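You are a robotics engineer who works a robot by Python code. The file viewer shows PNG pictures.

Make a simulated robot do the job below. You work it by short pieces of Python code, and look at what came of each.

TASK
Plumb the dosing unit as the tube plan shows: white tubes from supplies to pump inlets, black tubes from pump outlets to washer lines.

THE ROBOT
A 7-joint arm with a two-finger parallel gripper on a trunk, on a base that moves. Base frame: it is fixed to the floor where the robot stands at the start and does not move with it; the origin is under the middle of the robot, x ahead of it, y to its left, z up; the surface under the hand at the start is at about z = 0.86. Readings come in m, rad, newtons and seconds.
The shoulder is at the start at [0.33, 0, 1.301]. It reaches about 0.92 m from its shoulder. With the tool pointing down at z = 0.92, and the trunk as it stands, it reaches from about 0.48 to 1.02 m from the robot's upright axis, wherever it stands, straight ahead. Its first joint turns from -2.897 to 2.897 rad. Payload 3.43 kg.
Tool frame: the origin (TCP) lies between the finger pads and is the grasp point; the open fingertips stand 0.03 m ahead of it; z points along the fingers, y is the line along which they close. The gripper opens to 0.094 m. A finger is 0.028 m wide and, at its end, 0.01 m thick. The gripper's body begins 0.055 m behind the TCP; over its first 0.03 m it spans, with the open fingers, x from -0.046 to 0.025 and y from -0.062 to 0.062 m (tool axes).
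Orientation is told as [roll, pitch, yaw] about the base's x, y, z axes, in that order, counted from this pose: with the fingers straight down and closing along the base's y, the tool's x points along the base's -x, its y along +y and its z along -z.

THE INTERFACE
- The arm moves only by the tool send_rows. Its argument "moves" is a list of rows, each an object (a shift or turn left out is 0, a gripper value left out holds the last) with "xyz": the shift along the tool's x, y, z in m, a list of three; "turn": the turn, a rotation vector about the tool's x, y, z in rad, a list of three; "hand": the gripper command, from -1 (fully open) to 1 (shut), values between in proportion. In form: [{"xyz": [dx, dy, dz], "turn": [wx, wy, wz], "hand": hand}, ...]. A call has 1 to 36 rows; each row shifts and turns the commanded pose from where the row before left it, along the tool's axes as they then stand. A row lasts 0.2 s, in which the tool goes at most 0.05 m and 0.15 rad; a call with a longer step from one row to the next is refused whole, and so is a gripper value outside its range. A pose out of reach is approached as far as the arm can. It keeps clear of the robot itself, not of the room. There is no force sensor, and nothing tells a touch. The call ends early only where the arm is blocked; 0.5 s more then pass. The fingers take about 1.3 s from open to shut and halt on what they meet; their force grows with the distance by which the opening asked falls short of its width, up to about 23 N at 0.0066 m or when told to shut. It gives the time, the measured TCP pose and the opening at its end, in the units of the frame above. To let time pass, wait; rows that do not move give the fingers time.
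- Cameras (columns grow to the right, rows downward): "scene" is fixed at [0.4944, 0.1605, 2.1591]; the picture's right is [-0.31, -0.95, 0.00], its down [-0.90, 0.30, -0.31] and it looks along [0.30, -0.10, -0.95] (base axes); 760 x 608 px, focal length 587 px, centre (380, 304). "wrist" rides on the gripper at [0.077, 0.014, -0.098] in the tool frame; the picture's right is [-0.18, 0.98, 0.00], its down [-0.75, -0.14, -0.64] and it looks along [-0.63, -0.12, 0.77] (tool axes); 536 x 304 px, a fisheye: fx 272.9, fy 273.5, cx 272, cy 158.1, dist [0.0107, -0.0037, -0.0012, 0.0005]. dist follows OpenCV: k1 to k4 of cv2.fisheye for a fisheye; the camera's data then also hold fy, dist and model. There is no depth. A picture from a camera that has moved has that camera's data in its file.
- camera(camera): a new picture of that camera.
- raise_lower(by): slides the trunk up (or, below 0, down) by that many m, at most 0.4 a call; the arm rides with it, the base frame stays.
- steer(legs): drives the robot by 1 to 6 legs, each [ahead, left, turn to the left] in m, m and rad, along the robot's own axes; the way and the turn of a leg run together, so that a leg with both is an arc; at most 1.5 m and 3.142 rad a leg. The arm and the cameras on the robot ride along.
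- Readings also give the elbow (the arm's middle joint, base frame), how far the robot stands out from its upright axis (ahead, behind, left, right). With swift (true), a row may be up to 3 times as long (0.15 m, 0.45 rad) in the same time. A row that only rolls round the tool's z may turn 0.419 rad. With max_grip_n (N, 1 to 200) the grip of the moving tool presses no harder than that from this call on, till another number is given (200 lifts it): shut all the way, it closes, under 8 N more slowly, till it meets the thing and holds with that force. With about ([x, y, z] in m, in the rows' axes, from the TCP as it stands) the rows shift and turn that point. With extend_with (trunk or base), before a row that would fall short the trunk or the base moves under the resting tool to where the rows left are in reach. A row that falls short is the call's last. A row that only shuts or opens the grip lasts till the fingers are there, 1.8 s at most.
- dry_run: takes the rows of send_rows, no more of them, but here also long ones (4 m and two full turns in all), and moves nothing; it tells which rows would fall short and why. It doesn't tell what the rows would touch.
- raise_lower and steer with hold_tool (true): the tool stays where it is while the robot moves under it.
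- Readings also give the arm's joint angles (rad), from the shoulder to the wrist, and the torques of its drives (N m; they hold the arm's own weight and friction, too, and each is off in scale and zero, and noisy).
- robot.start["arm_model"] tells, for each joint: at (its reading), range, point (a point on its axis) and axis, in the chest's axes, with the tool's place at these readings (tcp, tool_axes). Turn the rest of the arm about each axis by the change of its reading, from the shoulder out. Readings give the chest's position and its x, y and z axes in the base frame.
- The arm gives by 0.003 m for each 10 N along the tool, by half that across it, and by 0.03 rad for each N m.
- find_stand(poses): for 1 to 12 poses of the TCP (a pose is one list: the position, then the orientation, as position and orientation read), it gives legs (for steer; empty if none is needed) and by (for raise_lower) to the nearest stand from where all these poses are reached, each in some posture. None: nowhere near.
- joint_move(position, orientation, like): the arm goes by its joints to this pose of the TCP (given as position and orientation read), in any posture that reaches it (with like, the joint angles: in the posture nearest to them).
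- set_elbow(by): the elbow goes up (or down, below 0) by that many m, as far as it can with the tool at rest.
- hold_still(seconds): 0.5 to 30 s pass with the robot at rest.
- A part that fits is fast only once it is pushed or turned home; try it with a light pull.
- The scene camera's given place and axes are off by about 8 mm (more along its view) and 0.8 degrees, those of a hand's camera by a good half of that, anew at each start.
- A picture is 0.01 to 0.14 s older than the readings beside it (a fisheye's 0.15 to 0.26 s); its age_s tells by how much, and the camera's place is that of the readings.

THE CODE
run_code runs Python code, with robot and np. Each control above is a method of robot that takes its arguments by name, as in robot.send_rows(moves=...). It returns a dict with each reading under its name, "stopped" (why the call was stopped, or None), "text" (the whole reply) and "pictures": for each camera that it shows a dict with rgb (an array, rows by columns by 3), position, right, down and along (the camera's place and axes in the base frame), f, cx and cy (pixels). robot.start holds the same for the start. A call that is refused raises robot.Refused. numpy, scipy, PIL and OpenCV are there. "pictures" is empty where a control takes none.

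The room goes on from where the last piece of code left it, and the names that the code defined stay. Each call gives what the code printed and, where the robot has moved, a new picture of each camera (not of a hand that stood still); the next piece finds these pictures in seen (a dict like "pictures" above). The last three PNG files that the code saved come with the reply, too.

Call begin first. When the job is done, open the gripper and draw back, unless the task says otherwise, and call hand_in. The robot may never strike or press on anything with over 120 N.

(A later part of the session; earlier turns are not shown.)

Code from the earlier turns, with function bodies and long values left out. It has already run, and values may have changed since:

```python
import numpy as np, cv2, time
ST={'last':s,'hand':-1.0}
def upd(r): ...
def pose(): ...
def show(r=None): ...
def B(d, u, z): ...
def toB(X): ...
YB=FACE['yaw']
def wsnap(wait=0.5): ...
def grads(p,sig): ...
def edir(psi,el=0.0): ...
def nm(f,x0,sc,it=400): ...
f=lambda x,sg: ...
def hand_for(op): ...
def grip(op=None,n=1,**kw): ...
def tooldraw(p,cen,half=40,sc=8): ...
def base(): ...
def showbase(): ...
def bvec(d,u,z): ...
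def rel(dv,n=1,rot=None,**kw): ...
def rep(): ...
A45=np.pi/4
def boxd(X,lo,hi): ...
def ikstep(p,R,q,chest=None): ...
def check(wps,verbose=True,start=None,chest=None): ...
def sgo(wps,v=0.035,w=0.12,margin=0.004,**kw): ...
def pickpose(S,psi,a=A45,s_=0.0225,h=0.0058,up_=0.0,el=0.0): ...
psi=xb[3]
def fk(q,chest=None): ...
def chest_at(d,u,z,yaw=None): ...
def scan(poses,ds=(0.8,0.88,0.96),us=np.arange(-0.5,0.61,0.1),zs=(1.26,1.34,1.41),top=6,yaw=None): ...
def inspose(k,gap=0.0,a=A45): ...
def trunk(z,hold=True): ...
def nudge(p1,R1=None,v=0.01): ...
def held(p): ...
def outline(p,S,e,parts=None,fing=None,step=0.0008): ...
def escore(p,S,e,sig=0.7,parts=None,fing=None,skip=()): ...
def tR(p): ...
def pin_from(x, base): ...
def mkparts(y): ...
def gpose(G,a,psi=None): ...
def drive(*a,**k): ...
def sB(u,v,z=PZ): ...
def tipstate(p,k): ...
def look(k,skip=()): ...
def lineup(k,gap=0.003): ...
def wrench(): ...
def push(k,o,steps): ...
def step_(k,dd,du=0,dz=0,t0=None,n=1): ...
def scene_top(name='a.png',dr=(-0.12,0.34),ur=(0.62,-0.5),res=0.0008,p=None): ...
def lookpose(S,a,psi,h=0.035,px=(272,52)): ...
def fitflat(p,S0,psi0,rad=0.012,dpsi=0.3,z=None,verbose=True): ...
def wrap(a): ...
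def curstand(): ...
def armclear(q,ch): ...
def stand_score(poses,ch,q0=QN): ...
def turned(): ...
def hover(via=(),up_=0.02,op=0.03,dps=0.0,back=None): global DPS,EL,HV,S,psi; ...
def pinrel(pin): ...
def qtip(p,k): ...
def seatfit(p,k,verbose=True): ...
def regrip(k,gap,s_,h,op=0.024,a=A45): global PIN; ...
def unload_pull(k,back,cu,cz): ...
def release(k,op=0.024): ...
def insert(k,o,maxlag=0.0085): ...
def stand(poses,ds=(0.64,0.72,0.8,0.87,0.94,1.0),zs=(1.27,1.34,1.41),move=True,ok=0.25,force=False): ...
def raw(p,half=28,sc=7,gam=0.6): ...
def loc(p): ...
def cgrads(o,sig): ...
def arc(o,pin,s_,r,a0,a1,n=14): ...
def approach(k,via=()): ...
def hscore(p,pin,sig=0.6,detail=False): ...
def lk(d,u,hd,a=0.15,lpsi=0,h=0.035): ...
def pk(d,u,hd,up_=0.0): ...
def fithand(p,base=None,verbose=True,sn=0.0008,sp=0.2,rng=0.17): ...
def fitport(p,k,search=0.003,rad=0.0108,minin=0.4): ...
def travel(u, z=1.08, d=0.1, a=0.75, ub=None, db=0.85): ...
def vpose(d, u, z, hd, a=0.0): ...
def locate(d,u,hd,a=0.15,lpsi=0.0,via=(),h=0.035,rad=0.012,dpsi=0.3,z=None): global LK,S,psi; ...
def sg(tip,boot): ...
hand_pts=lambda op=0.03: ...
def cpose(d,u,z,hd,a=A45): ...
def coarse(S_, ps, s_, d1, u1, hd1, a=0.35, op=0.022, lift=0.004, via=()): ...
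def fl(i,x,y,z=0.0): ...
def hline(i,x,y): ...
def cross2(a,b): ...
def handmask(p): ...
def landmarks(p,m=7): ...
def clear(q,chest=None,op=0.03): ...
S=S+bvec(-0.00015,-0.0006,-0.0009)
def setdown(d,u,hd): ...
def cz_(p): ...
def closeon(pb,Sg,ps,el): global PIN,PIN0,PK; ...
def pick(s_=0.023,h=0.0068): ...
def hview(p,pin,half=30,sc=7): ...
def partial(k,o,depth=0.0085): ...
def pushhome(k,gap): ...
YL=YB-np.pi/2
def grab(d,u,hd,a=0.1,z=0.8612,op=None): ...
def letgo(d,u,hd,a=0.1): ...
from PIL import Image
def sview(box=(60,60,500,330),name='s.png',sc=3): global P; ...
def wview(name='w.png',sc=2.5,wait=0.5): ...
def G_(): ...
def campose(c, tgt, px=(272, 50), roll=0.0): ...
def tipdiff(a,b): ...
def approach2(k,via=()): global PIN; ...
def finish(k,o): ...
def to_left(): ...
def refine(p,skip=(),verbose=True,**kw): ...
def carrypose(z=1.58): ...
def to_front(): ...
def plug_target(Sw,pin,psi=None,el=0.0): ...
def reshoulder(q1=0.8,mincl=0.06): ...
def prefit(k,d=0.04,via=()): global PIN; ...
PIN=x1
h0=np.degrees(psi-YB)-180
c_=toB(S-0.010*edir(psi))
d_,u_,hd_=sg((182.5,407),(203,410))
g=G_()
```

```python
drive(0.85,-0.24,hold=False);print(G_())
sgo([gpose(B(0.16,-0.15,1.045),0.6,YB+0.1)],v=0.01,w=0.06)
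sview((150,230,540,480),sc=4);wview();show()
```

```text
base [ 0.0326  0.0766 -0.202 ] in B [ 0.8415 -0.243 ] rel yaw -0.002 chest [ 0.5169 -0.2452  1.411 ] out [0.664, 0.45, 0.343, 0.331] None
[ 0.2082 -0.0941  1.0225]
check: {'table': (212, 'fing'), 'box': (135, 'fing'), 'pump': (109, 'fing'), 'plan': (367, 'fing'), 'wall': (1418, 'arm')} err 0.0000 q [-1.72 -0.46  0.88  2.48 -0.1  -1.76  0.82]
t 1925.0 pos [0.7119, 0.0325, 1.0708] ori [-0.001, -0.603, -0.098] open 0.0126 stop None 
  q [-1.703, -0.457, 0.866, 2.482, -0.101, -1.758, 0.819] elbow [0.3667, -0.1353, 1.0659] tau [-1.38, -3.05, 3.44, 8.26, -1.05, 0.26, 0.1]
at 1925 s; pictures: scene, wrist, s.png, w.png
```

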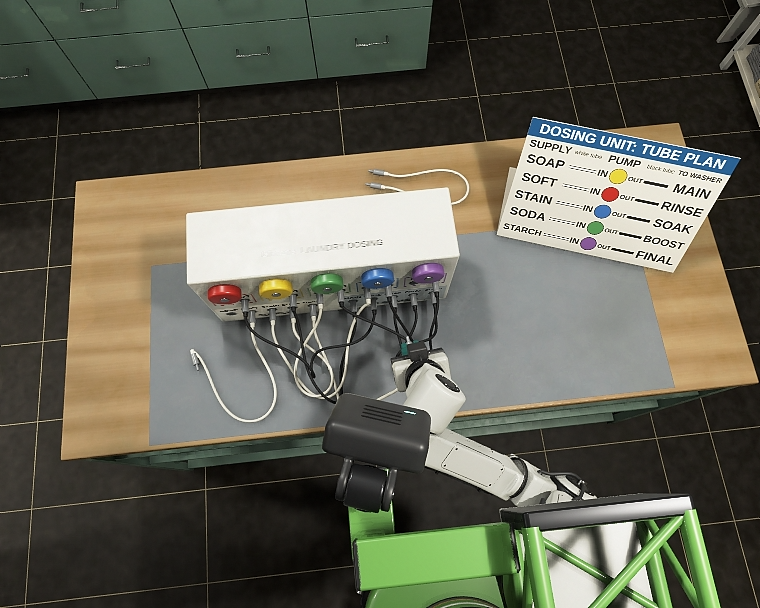

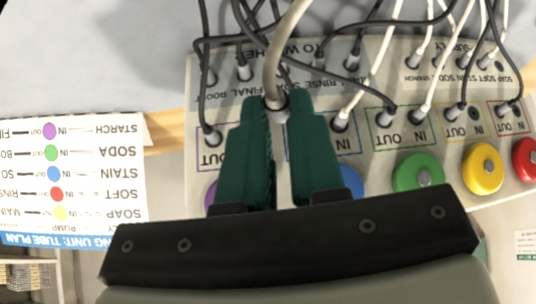

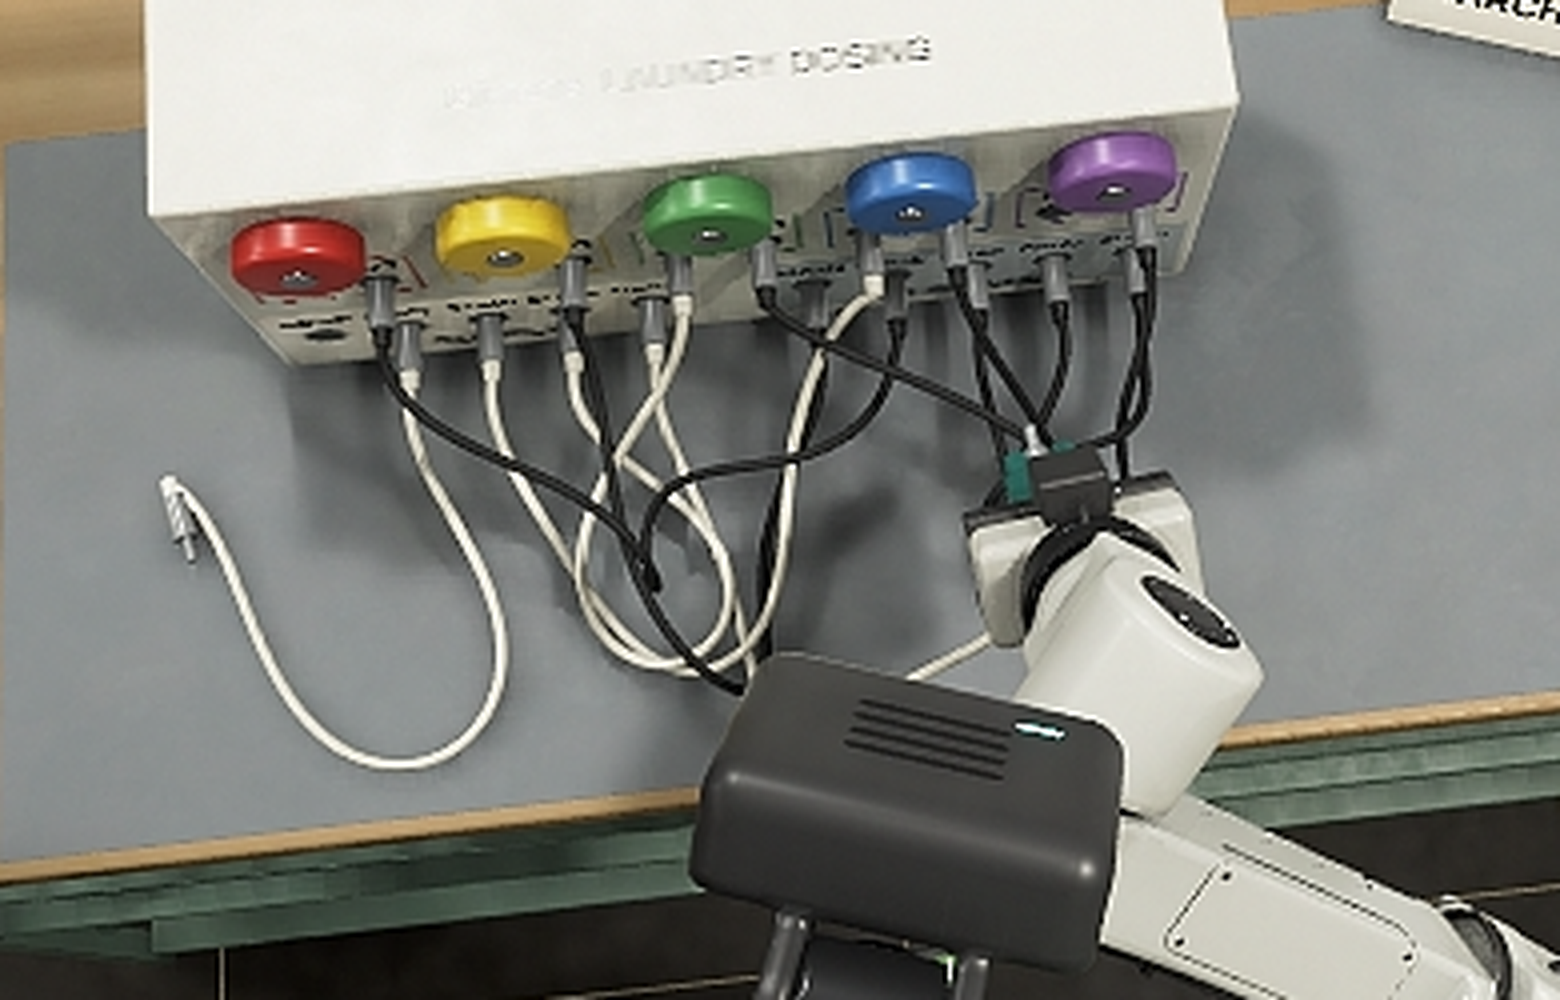

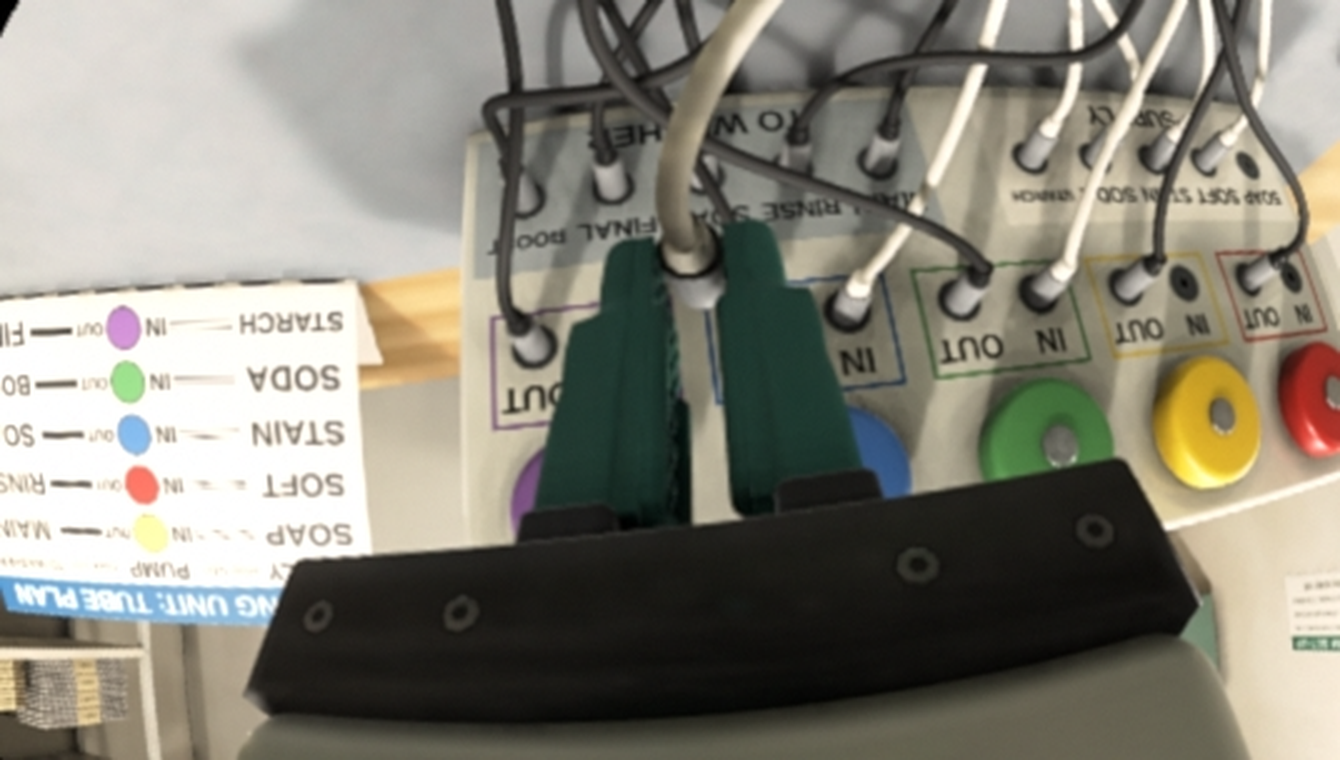

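```python
sgo([gpose(B(0.10,-0.178,1.04),0.75,YB)],v=0.01,w=0.06)
o,x1=approach2('pI');show()
```

```text
check: {'table': (208, 'cam'), 'box': (79, 'fing'), 'pump': (53, 'fing'), 'plan': (304, 'fing'), 'wall': (1469, 'arm')} err 0.0000 q [-1.7  -0.46  0.95  2.34 -0.19 -1.55  0.85]
check: {'table': (167, 'cam'), 'box': (42, 'fing'), 'pump': (29, 'fing'), 'plan': (277, 'fing'), 'wall': (1487, 'arm')} err 0.0000 q [-1.72 -0.44  0.99  2.17 -0.22 -1.38  0.86]
in hand: dy 0.14 dn 0.10 mm dpitch 1.7 dyaw 0.3 deg, scores [ 7.   6.1 -7.5  3.5] | shoulder ahead of corner 22.5, axis above corner 6.5 mm, pitch 1.5
check: {'table': (160, 'cam'), 'box': (26, 'fing'), 'pump': (24, 'fing2'), 'plan': (266, 'fing'), 'wall': (1487, 'arm')} err 0.0000 q [-1.77 -0.41  1.07  2.12 -0.2  -1.34  0.83]
  pI tip gap 9.5 du 0.36 dz -1.03 mm; axis yaw 0.2 pitch 0.3 deg; finger gap 26.1
  pI tip gap 2.5 du -0.01 dz 0.07 mm; axis yaw 0.2 pitch 0.3 deg; finger gap 19.1
  ports used 11 corr [-0.4  0.5  0.5  0.5 -0.1 -0.7]
in hand: dy 0.05 dn 0.21 mm dpitch 1.9 dyaw -0.3 deg, scores [ 7.3  5.1 -7.   3.9] | shoulder ahead of corner 22.5, axis above corner 6.6 mm, pitch 1.7
tip diff 1.3
t 1932.1 pos [0.821, -0.0187, 1.0217] ori [0.005, -0.794, -0.203] open 0.0125 stop None 
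  q [-1.787, -0.405, 1.101, 2.1, -0.197, -1.332, 0.817] elbow [0.387, -0.1217, 1.0638] tau [-1.47, -4.55, 3.99, 8.99, -1.18, 0.38, 0.12]
at 1932 s; pictures: scene, wrist, b.png
```

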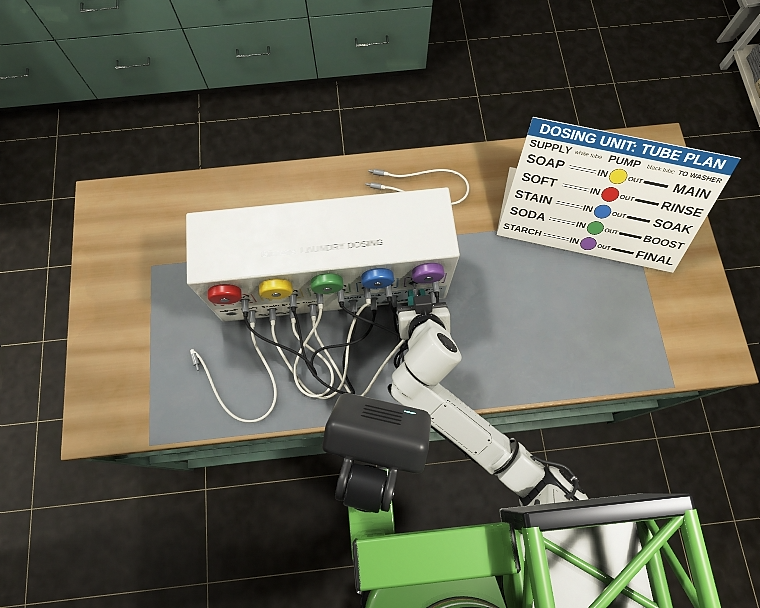

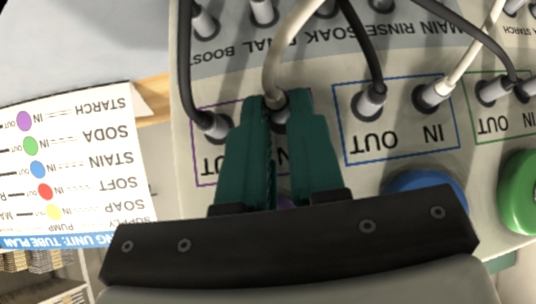

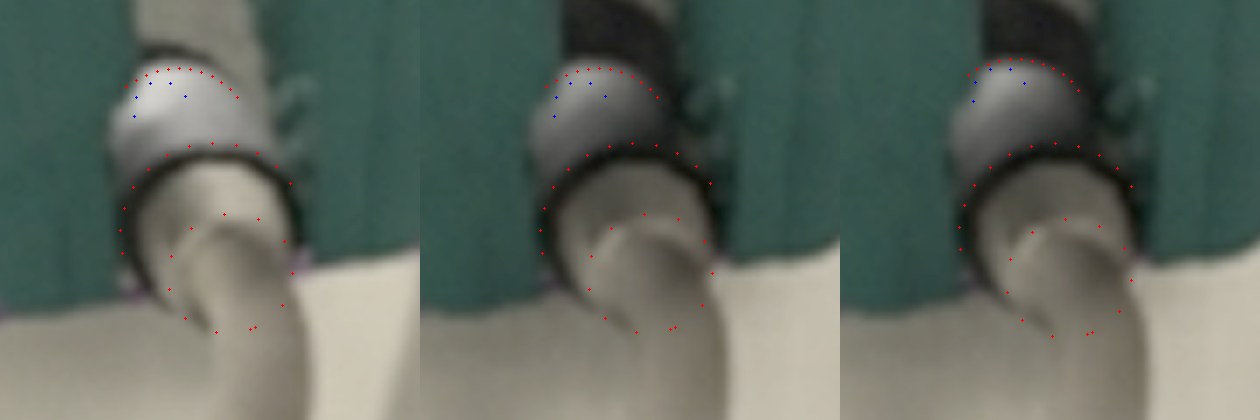

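```python
PIN=x1;pf,o=lineup('pI')
print(finish('pI',o));show()
```

```text
check: {'table': (164, 'cam'), 'box': (26, 'fing'), 'pump': (23, 'fing2'), 'plan': (265, 'fing'), 'wall': (1488, 'arm')} err 0.0000 q [-1.8  -0.4   1.11  2.12 -0.17 -1.38  0.8 ]
  pI tip gap 10.8 du -0.21 dz 0.76 mm; axis yaw -0.2 pitch 0.1 deg; finger gap 26.9
  pI tip gap 3.4 du -0.33 dz -0.85 mm; axis yaw -0.1 pitch 0.1 deg; finger gap 19.5
  pI tip gap 3.3 du -0.23 dz -0.22 mm; axis yaw -0.2 pitch 0.1 deg; finger gap 19.4
  ports used 12 corr [-1.4 -0.1 -0.4  0.4  0.2 -0.2]
pI cmd/real: 2.5/2.5(3N) 5.0/3.8(5N) 7.5/6.5(5N) 10.0/7.4(9N) 11.5/8.3(12N) 13.0/8.9(15N) 14.5/11.6(11N) 16.0/12.6(13N) 17.5/13.3(15N) 19.0/13.3(21N) 20.5/14.5(21N) 22.0/16.1(23N) | du 0.2 dz 0.3 finger gap -0.3 finger near face
unloaded depth 16.1, pulled depth 16.1, pull 5 N
pI shoulder -0.3 mm from the face, yaw -0.1 pitch 0.3 score 3.93
True
t 1954.8 pos [0.7976, -0.0126, 1.0735] ori [-0.004, -0.754, -0.201] open 0.0244 stop None 
  q [-1.862, -0.401, 1.183, 2.269, -0.155, -1.557, 0.773] elbow [0.3963, -0.1192, 1.0638] tau [-1.56, -4.74, 3.85, 8.26, -1.06, 0.39, 0.12]
at 1955 s; pictures: scene, wrist, a.png
```

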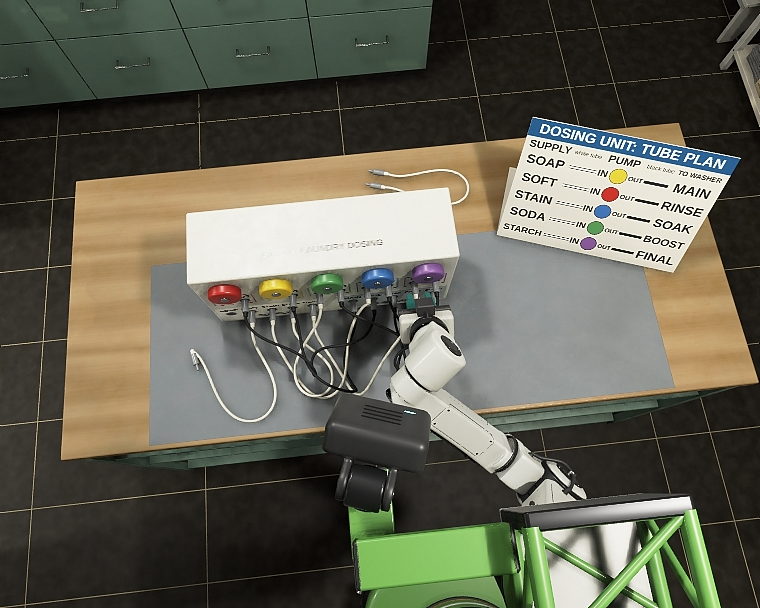

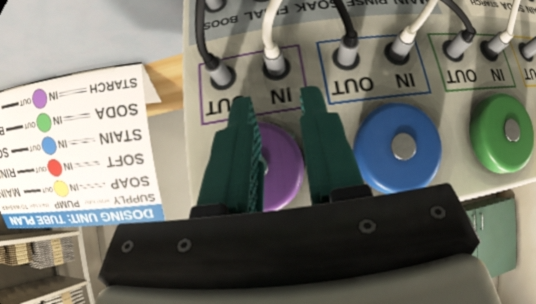

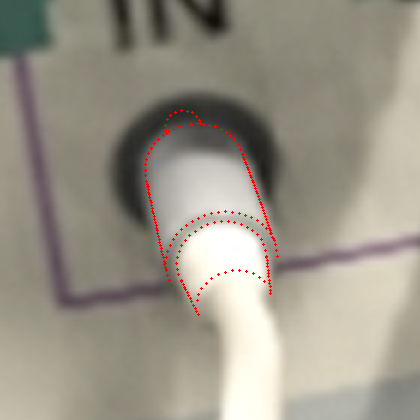

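```python
sgo([gpose(B(0.11,-0.18,1.12),0.8,YB)],v=0.02)
drive(0.85,-0.1)
sgo([gpose(B(0.10,-0.42,1.25),1.0,YB-0.4)],v=0.03)
sgo([carrypose()],v=0.04);show()
q0=np.array(ST['last']['joint angles'])
qq=np.array([1.2,0.9,-0.55,2.29,0.2,-1.14,0.42]);p,R=pose()
for _ in range(4): qq,e=ikstep(p,R,qq,None)
print(qq.round(2),e,max(np.linalg.norm(fk(q0+(qq-q0)*t,None)[0]-p) for t in np.linspace(0,1,11)),min(min(v[0] for v in clear(q0+(qq-q0)*t).values()) for t in np.linspace(0,1,11)))
```

```text
check: {'table': (200, 'elbow'), 'box': (55, 'fing'), 'pump': (29, 'fing'), 'plan': (285, 'fing'), 'wall': (1487, 'arm')} err 0.0000 q [-1.89 -0.4   1.19  2.51 -0.2  -1.78  0.74]
base [ 0.0457  0.2182 -0.202 ] in B [ 0.8569 -0.1016] rel yaw -0.002 chest [ 0.523  -0.1043  1.4118] out [0.763, 0.45, 0.345, 0.348] None
check: {'table': (248, 'elbow'), 'box': (92, 'fing'), 'pump': (72, 'fing'), 'plan': (248, 'fing'), 'wall': (1504, 'arm')} err 0.0002 q [-1.5  -0.69  1.9   2.42  0.4  -1.55  0.52]
check: {'table': (284, 'elbow'), 'box': (219, 'fing'), 'pump': (239, 'fing'), 'plan': (257, 'fing'), 'wall': (1657, 'arm')} err 0.0000 q [-1.68 -0.98  2.32  2.3   0.17 -1.05  0.67]
t 1964.0 pos [0.6795, -0.2932, 1.5821] ori [-3.142, -1.286, 2.44] open 0.0244 stop None 
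  q [-1.719, -0.962, 2.36, 2.306, 0.173, -1.063, 0.627] elbow [0.3805, -0.1731, 1.2206] tau [-1.96, -18.8, 5.43, 2.94, -0.6, 0.79, 0.18]
[ 1.22  0.88 -0.55  2.32  0.21 -1.14  0.41] 6.767631607983376e-07 0.4576912444329045 0.1727673208568727
at 1964 s; pictures: scene, wrist
```

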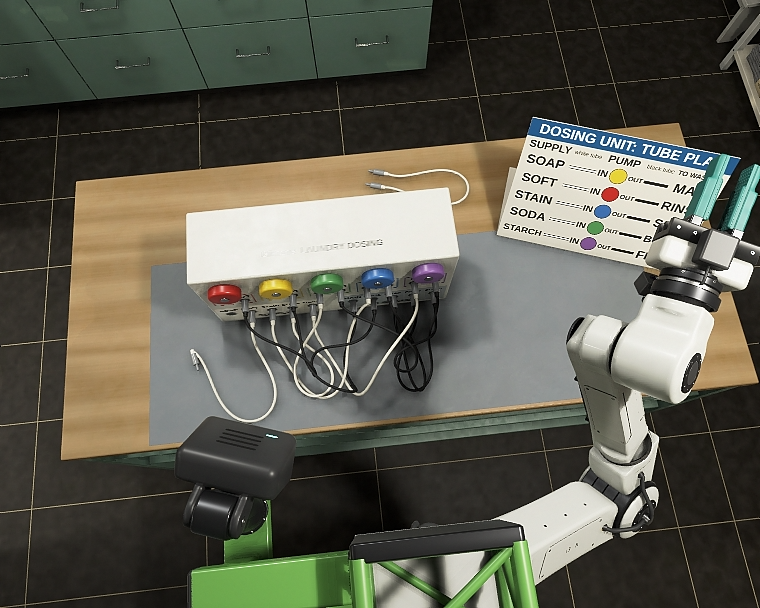

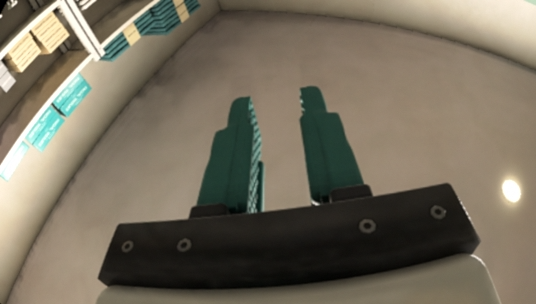

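```python
drive(0.85,0.82,hold=False,yaw=YB)
sgo([gpose(B(0.08,0.60,1.3),1.2,YB-0.3),gpose(B(0.07,0.74,1.12),0.85,YB)],v=0.04)
reshoulder(0.5,mincl=0.1)
sgo([gpose(B(0.08,0.55,1.3),1.2,YB-0.3),carrypose()],v=0.04);show()
```

```text
base [ 0.2478  1.1236 -0.222 ] in B [0.8391 0.8259] rel yaw -0.022 chest [0.5057 0.8164 1.4107] out [0.762, 0.45, 0.329, 0.405] None
check: {'table': (194, 'elbow'), 'box': (349, 'fing'), 'pump': (375, 'fing'), 'plan': (949, 'fing'), 'wall': (498, 'arm')} err 0.0256 q [-2.54 -0.01  2.56  2.48  0.04 -1.65 -0.02]
Traceback (most recent call last):
  File "code191", line 2, in <module>
    sgo([gpose(B(0.08,0.60,1.3),1.2,YB-0.3),gpose(B(0.07,0.74,1.12),0.85,YB)],v=0.04)
    ~~~^^^^^^^^^^^^^^^^^^^^^^^^^^^^^^^^^^^^^^^^^^^^^^^^^^^^^^^^^^^^^^^^^^^^^^^^^^^^^^
  File "code25", line 55, in sgo
    if 'every row' not in d['text']: raise RuntimeError(d['text'])
                                     ^^^^^^^^^^^^^^^^^^^^^^^^^^^^^
RuntimeError: would fall short: row 6, 7, 8 (row 6: joint 2, 4 at its end (1 is at the shoulder); short by 0.037 m and 0.087 rad; another posture of the arm reaches the last pose; with extend_with the robot looks for a place from which the rows are in reach)
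at 1969 s; pictures: scene, wrist
```

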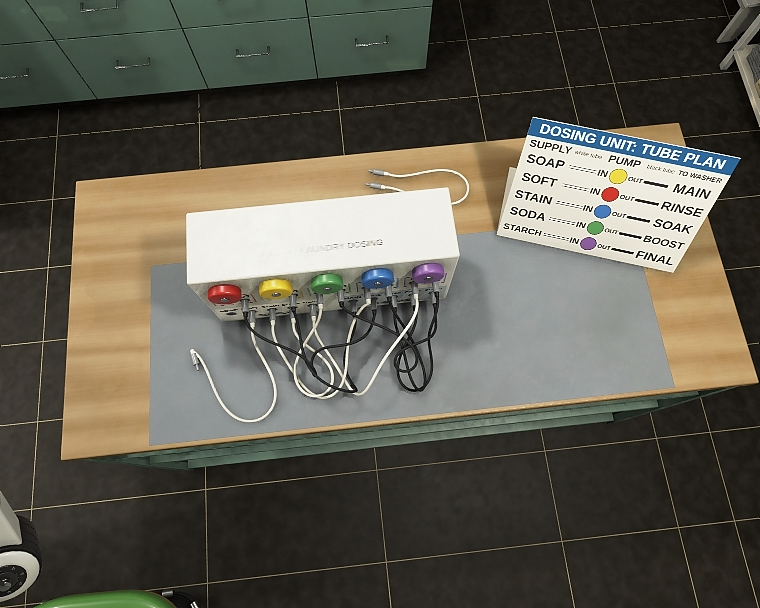

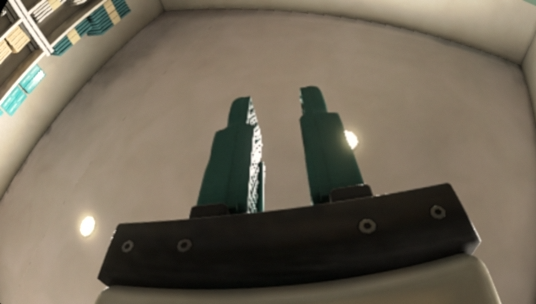

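```python
sgo([gpose(B(0.04,0.48,1.3),1.2,YB-0.4),gpose(B(0.04,0.56,1.12),0.85,YB-0.2),gpose(B(0.06,0.74,1.09),0.85,YB)],v=0.04)
reshoulder(0.5,mincl=0.1)
sgo([gpose(B(0.04,0.56,1.12),0.85,YB-0.2),gpose(B(0.04,0.48,1.3),1.2,YB-0.4),carrypose()],v=0.04);show()
```

```text
check: {'table': (223, 'elbow'), 'box': (250, 'fing'), 'pump': (277, 'fing'), 'plan': (892, 'fing'), 'wall': (467, 'arm')} err 0.0000 q [-1.68  0.08  1.75  2.41  0.01 -1.55 -0.12]
[-1.21  -0.166  1.145  2.416  0.063 -1.496  0.136] [ 0.53 -0.03 -0.5   2.41  0.03 -1.53 -0.05] dev 0.029 clear 0.257
t 1977.8 pos [0.9827, 0.885, 1.1146] ori [-0.004, -0.848, -0.197] open 0.0244 stop None 
  q [0.131, -0.024, -0.106, 2.405, 0.033, -1.532, -0.037] elbow [0.5978, 1.041, 1.0402] tau [-1.37, 9.0, 0.33, 8.19, -0.41, 0.61, 0.11]
check: {'table': (200, 'elbow'), 'box': (250, 'fing'), 'pump': (277, 'fing'), 'plan': (892, 'fing'), 'wall': (497, 'arm')} err 0.0000 q [ 0.53  0.9   0.22  2.3   0.21 -1.37 -0.16]
t 1982.5 pos [0.8712, 0.5968, 1.5823] ori [3.139, -1.287, 2.425] open 0.0244 stop None 
  q [0.541, 0.895, 0.211, 2.309, 0.222, -1.372, -0.154] elbow [0.7902, 0.8237, 1.2078] tau [-1.8, 18.86, -1.75, 3.12, 0.34, 1.01, 0.11]
at 1983 s; pictures: scene, wrist
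```

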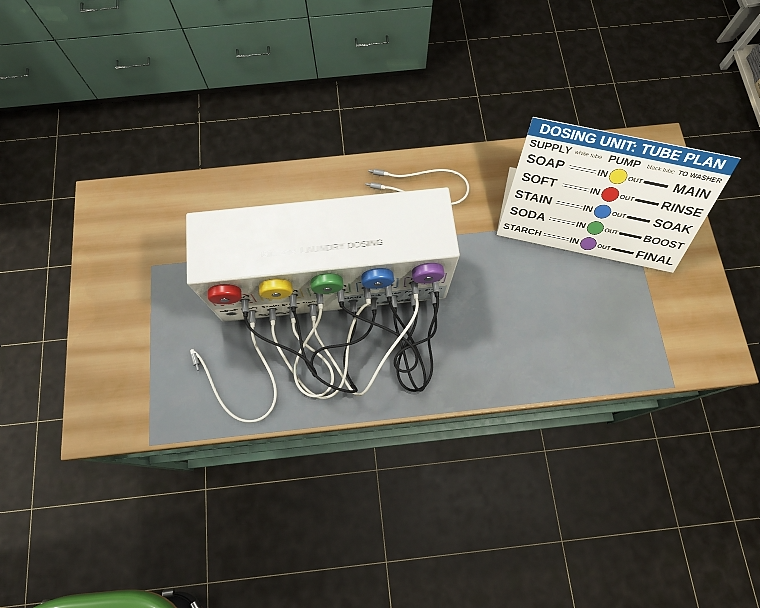

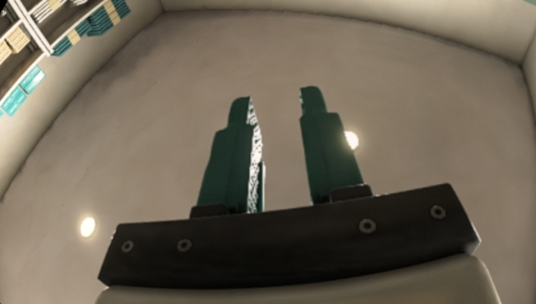

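```python
to_left()
drive(-0.35,1.08,hold=False,yaw=YL)
sgo([gpose(B(-0.3,0.2,1.55),1.7,YL),gpose(B(-0.33,0.2,1.25),1.0,YL),gpose(B(-0.33,0.2,1.05),0.45,YL)],v=0.04)
upd(robot.set_elbow(by=-0.15));show()
drive(-0.35,0.94,hold=False);trunk(1.35);show()
WHITE=True;grip(0.03)
locate(-0.352,-0.13,80,a=0.45,lpsi=-90,via=[gpose(B(-0.34,-0.05,0.98),0.45,YL)]);show()
```

```text
base [ 0.2401  1.1174 -0.203 ] in B [0.8455 0.8183] rel yaw -0.003 chest [0.5176 0.8193 1.4116] out [0.761, 0.45, 0.327, 0.409] None
base [ 0.4528  1.2523 -0.198 ] in B [0.6639 0.9929] rel yaw 0.002 chest [0.3311 0.9897 1.4104] out [0.761, 0.45, 0.343, 0.409] None
base [ 0.812   1.1887 -0.2   ] in B [0.2992 1.0021] rel yaw 0.000 chest [-0.0304  0.9983  1.4116] out [0.761, 0.45, 0.341, 0.409] None
base [ 1.2102  1.1213 -0.187 ] in B [-0.1044  1.0153] rel yaw 0.013 chest [-0.4308  1.0196  1.4108] out [0.761, 0.45, 0.34, 0.409] None
base [ 1.2187  1.1897 -0.187 ] in B [-0.0991  1.084 ] rel yaw 0.013 chest [-0.4275  1.0843  1.4115] out [0.761, 0.45, 0.328, 0.41] None
base [ 1.2143  1.1827 -1.813 ] in B [-0.0962  1.0763] rel yaw -1.613 chest [-0.0832  0.7479  1.4111] out [0.761, 0.45, 0.325, 0.409] None
base [ 1.4646  1.1358 -1.775 ] in B [-0.3509  1.0802] rel yaw -1.575 chest [-0.3495  0.7507  1.4126] out [0.761, 0.45, 0.324, 0.409] None
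check: {'table': (152, 'elbow'), 'box': (118, 'body'), 'pump': (258, 'elbow'), 'plan': (597, 'fing'), 'wall': (731, 'arm')} err 0.0000 q [ 0.03  0.39 -0.16  1.86  0.   -1.8   0.13]
t 2007.9 pos [1.268, 0.2818, 1.0786] ori [0.0, -0.451, -1.769] open 0.0244 stop None 
  q [0.009, 0.386, -0.133, 1.869, -0.003, -1.803, 0.119] elbow [1.3639, 0.6444, 1.0828] tau [-1.47, 17.37, 0.43, 8.3, -0.63, 0.32, 0.1]
base [ 1.4371  1.0018 -1.777 ] in B [-0.3506  0.9434] rel yaw -1.577 chest [-0.3478  0.6122  1.411 ] out [0.903, 0.449, 0.322, 0.302] None
t 2011.5 pos [1.2378, 0.1459, 1.0801] ori [0.0, -0.453, -1.768] open 0.0244 stop None 
  q [0.002, 0.482, -0.124, 1.929, 0.007, -1.958, 0.12] elbow [1.333, 0.4751, 1.0394] tau [-1.35, 17.8, 0.28, 7.41, -0.56, 0.4, 0.12]
check: {'table': (85, 'fing'), 'box': (115, 'body'), 'pump': (265, 'body'), 'plan': (282, 'fing'), 'wall': (908, 'arm')} err 0.0001 q [-0.04  0.98 -0.26  0.5   0.14 -1.03  0.19]
plug at [-348.6 -129.2  867.5] heading rel 72.8 deg score 2.99
t 2015.8 pos [1.2205, -0.0581, 0.9267] ori [0.0, -0.453, -1.768] open 0.0304 stop None 
  q [-0.028, 0.988, -0.311, 0.496, 0.173, -1.019, 0.199] elbow [1.3214, 0.3553, 1.1766] tau [-1.47, 26.92, 0.71, 9.02, -0.87, 0.31, 0.12]
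at 2016 s; pictures: scene, wrist, a.png
```

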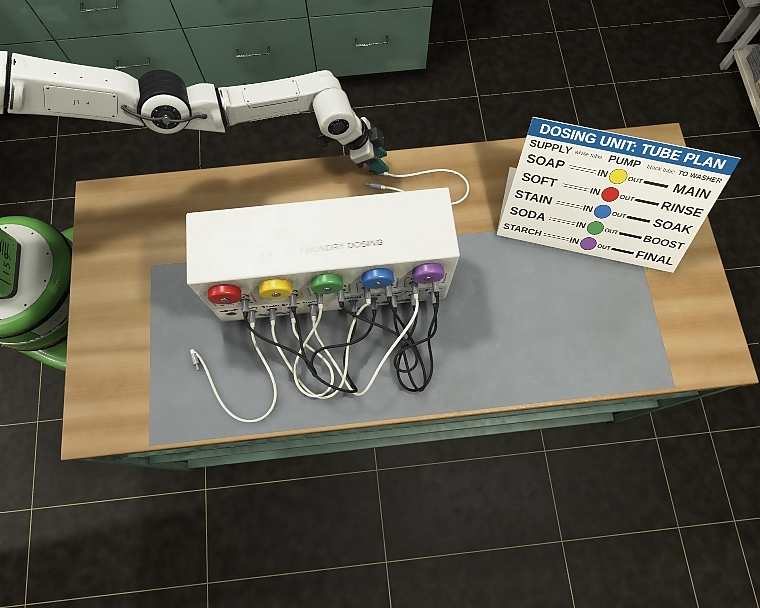

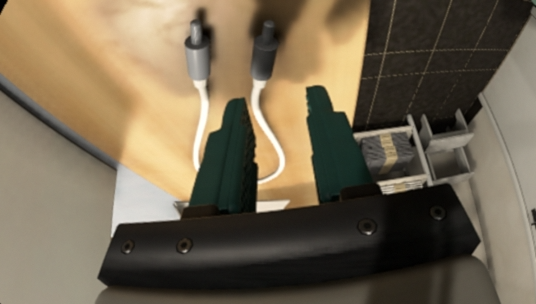

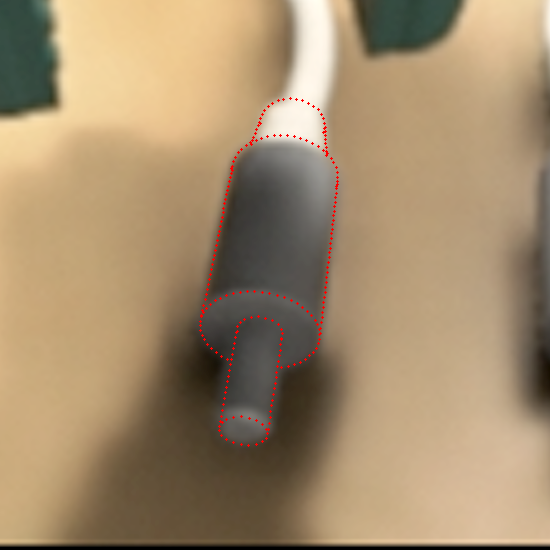

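```python
h0=np.degrees(psi-YB)-180;c_=toB(S-0.006*edir(psi));print(h0,c_)
trunk(1.32)
grip(0.026)
sgo([cpose(c_[0],c_[1],0.885,h0,0.5),cpose(c_[0],c_[1],0.8612,h0,0.5)],v=0.012)
wview('w0.png')
grip(None,n=2);print(ST['last']['opening'])
if ST['last']['opening']>0.008:
    sgo([cpose(c_[0],c_[1]+0.01,0.885,h0,0.5),cpose(-0.33,0.05,0.90,-100,0.5)],v=0.012)
    trunk(1.40)
    sgo([cpose(-0.32,0.2,0.90,-100,0.5)],v=0.015)
sview();wview();show()
```

```text
-107.214972019901 [-0.3468 -0.1349  0.8675]
check: {'table': (51, 'fing'), 'box': (137, 'body'), 'pump': (290, 'body'), 'plan': (284, 'fing'), 'wall': (1012, 'arm')} err 0.0001 q [-0.05  0.94 -0.34  0.54 -0.01 -1.03  0.62]
0.0127
check: {'table': (52, 'elbow'), 'box': (120, 'body'), 'pump': (273, 'body'), 'plan': (300, 'fing'), 'wall': (850, 'arm')} err 0.0002 q [ 0.04  0.33 -0.23  1.74 -0.1  -1.59  0.34]
check: {'table': (90, 'fing'), 'box': (110, 'body'), 'pump': (263, 'body'), 'plan': (478, 'fing'), 'wall': (687, 'arm')} err 0.0000 q [ 0.09 -0.12 -0.23  2.05 -0.18 -1.45  0.29]
t 2030.7 pos [1.2597, 0.2804, 0.9318] ori [-0.001, -0.501, -1.951] open 0.013 stop None 
  q [0.075, -0.127, -0.229, 2.058, -0.182, -1.454, 0.297] elbow [1.3797, 0.6863, 1.0214] tau [-1.48, 7.96, 0.18, 9.35, -0.89, 0.39, 0.12]
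at 2031 s; pictures: scene, wrist, w0.png, s.png, w.png
```

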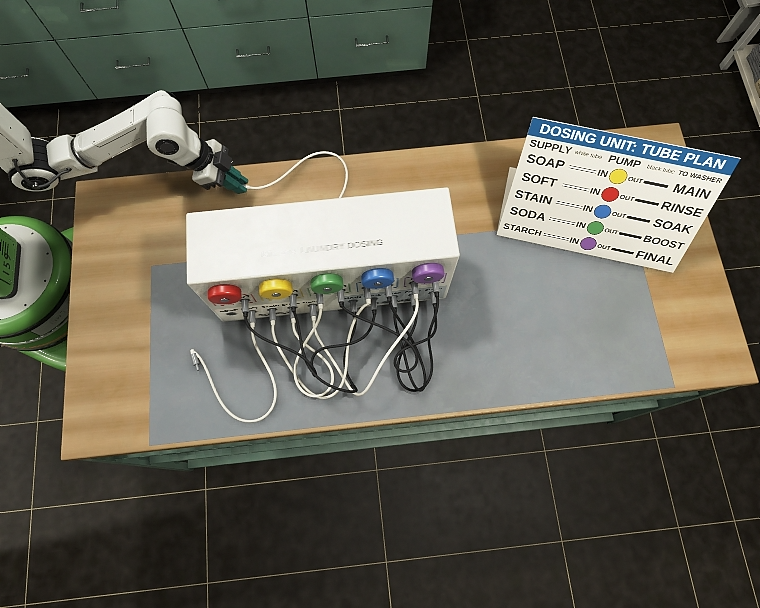

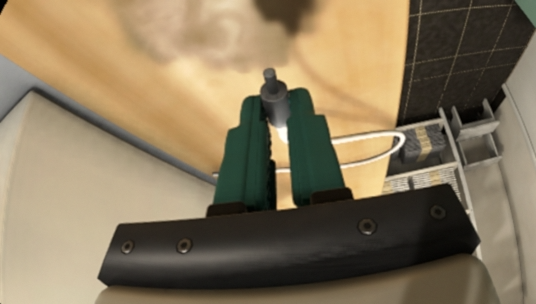

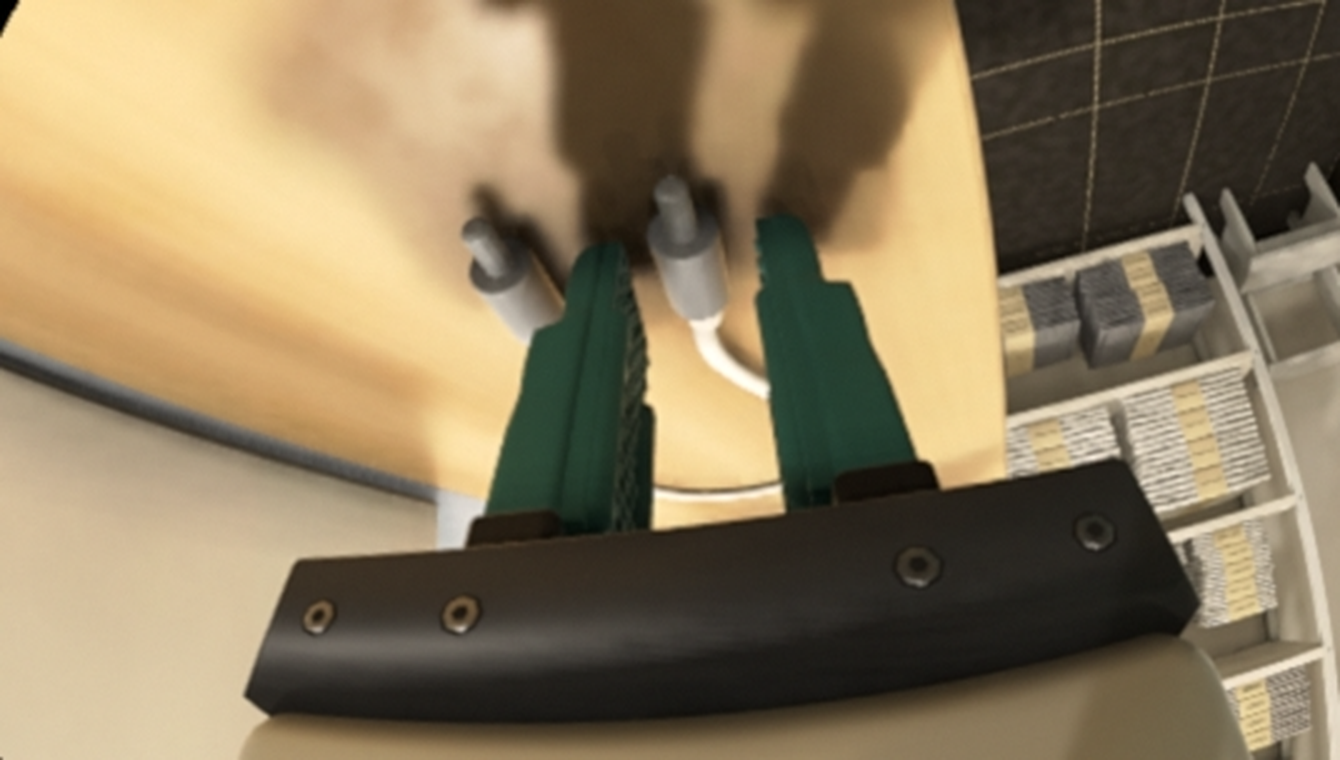

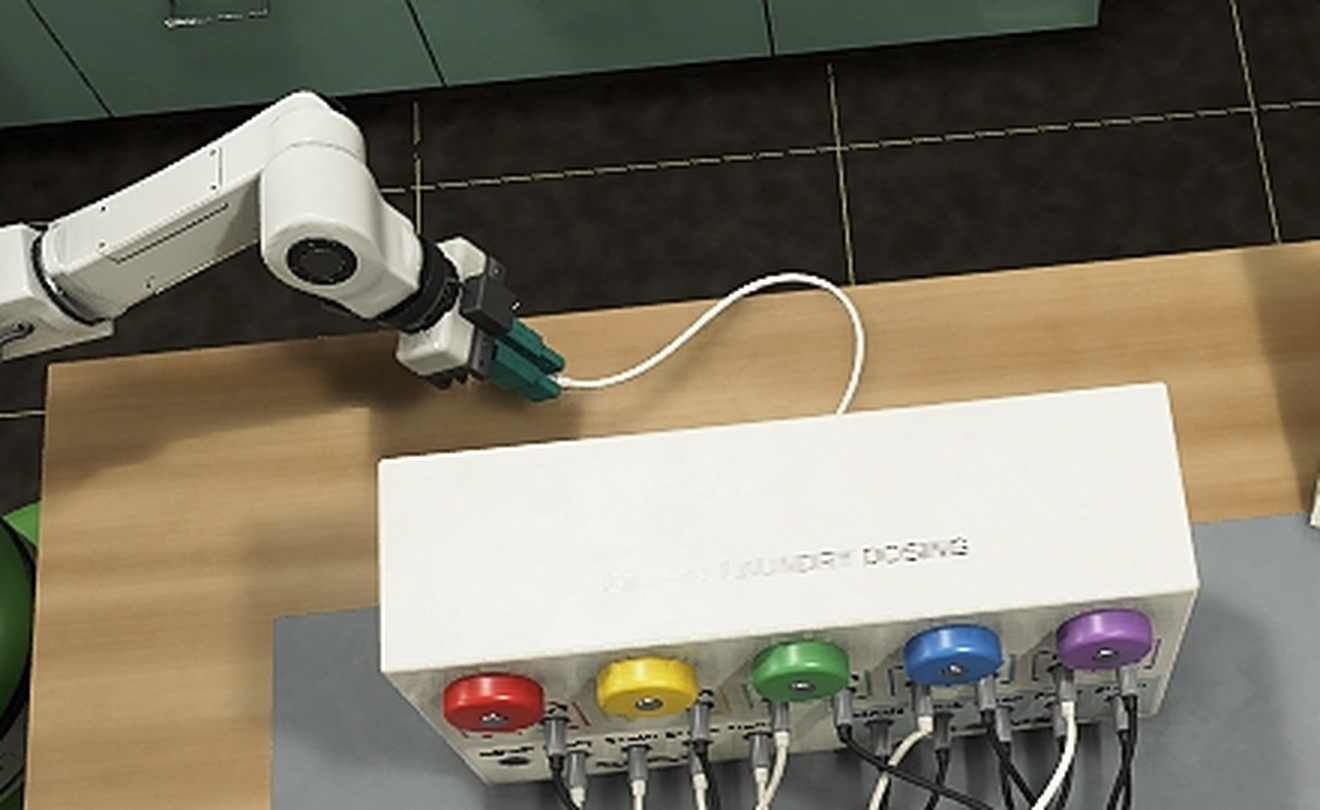

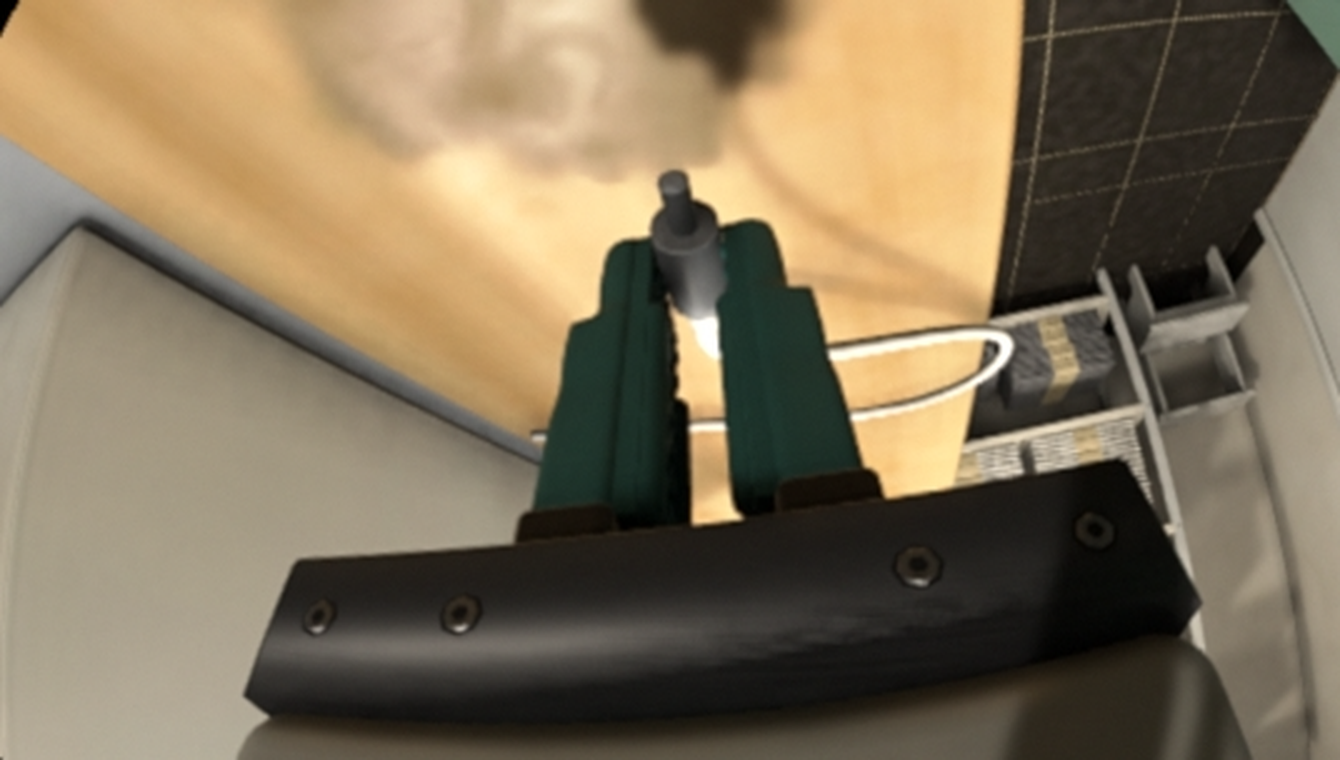

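```python
sgo([cpose(-0.28,0.21,0.90,-90,0.5)],v=0.015)
drive(-0.33,1.2,hold=False);print(G_())
wps=[cpose(-0.16,0.49,0.90,-55,0.45),cpose(0.0,0.50,0.89,-25,0.45)]
sgo(wps,v=0.015,w=0.07)
sview((0,100,440,470));show()
```

```text
check: {'table': (89, 'fing'), 'box': (68, 'body'), 'pump': (218, 'body'), 'plan': (595, 'fing'), 'wall': (683, 'arm')} err 0.0000 q [ 0.14 -0.14 -0.12  2.1  -0.   -1.46 -0.03]
base [ 1.4668  1.263  -1.773 ] in B [-0.3277  1.2053] rel yaw -1.573 chest [-0.328   0.8714  1.396 ] out [0.756, 0.449, 0.316, 0.308] None
[-0.2585  0.4703  0.908 ]
check: {'table': (80, 'fing'), 'box': (183, 'body'), 'pump': (212, 'fore'), 'plan': (851, 'fing'), 'wall': (426, 'arm')} err 0.0000 q [ 0.67  0.45  0.15  1.41  0.39 -2.   -1.8 ]
t 2038.6 pos [1.0064, 0.6363, 0.9241] ori [0.002, -0.448, -0.639] open 0.013 stop None 
  q [0.654, 0.449, 0.164, 1.419, 0.38, -1.998, -1.796] elbow [1.2465, 0.8126, 1.0755] tau [-1.57, 18.73, -0.54, 9.03, -0.26, -0.28, 0.13]
at 2039 s; pictures: scene, wrist, s.png
```

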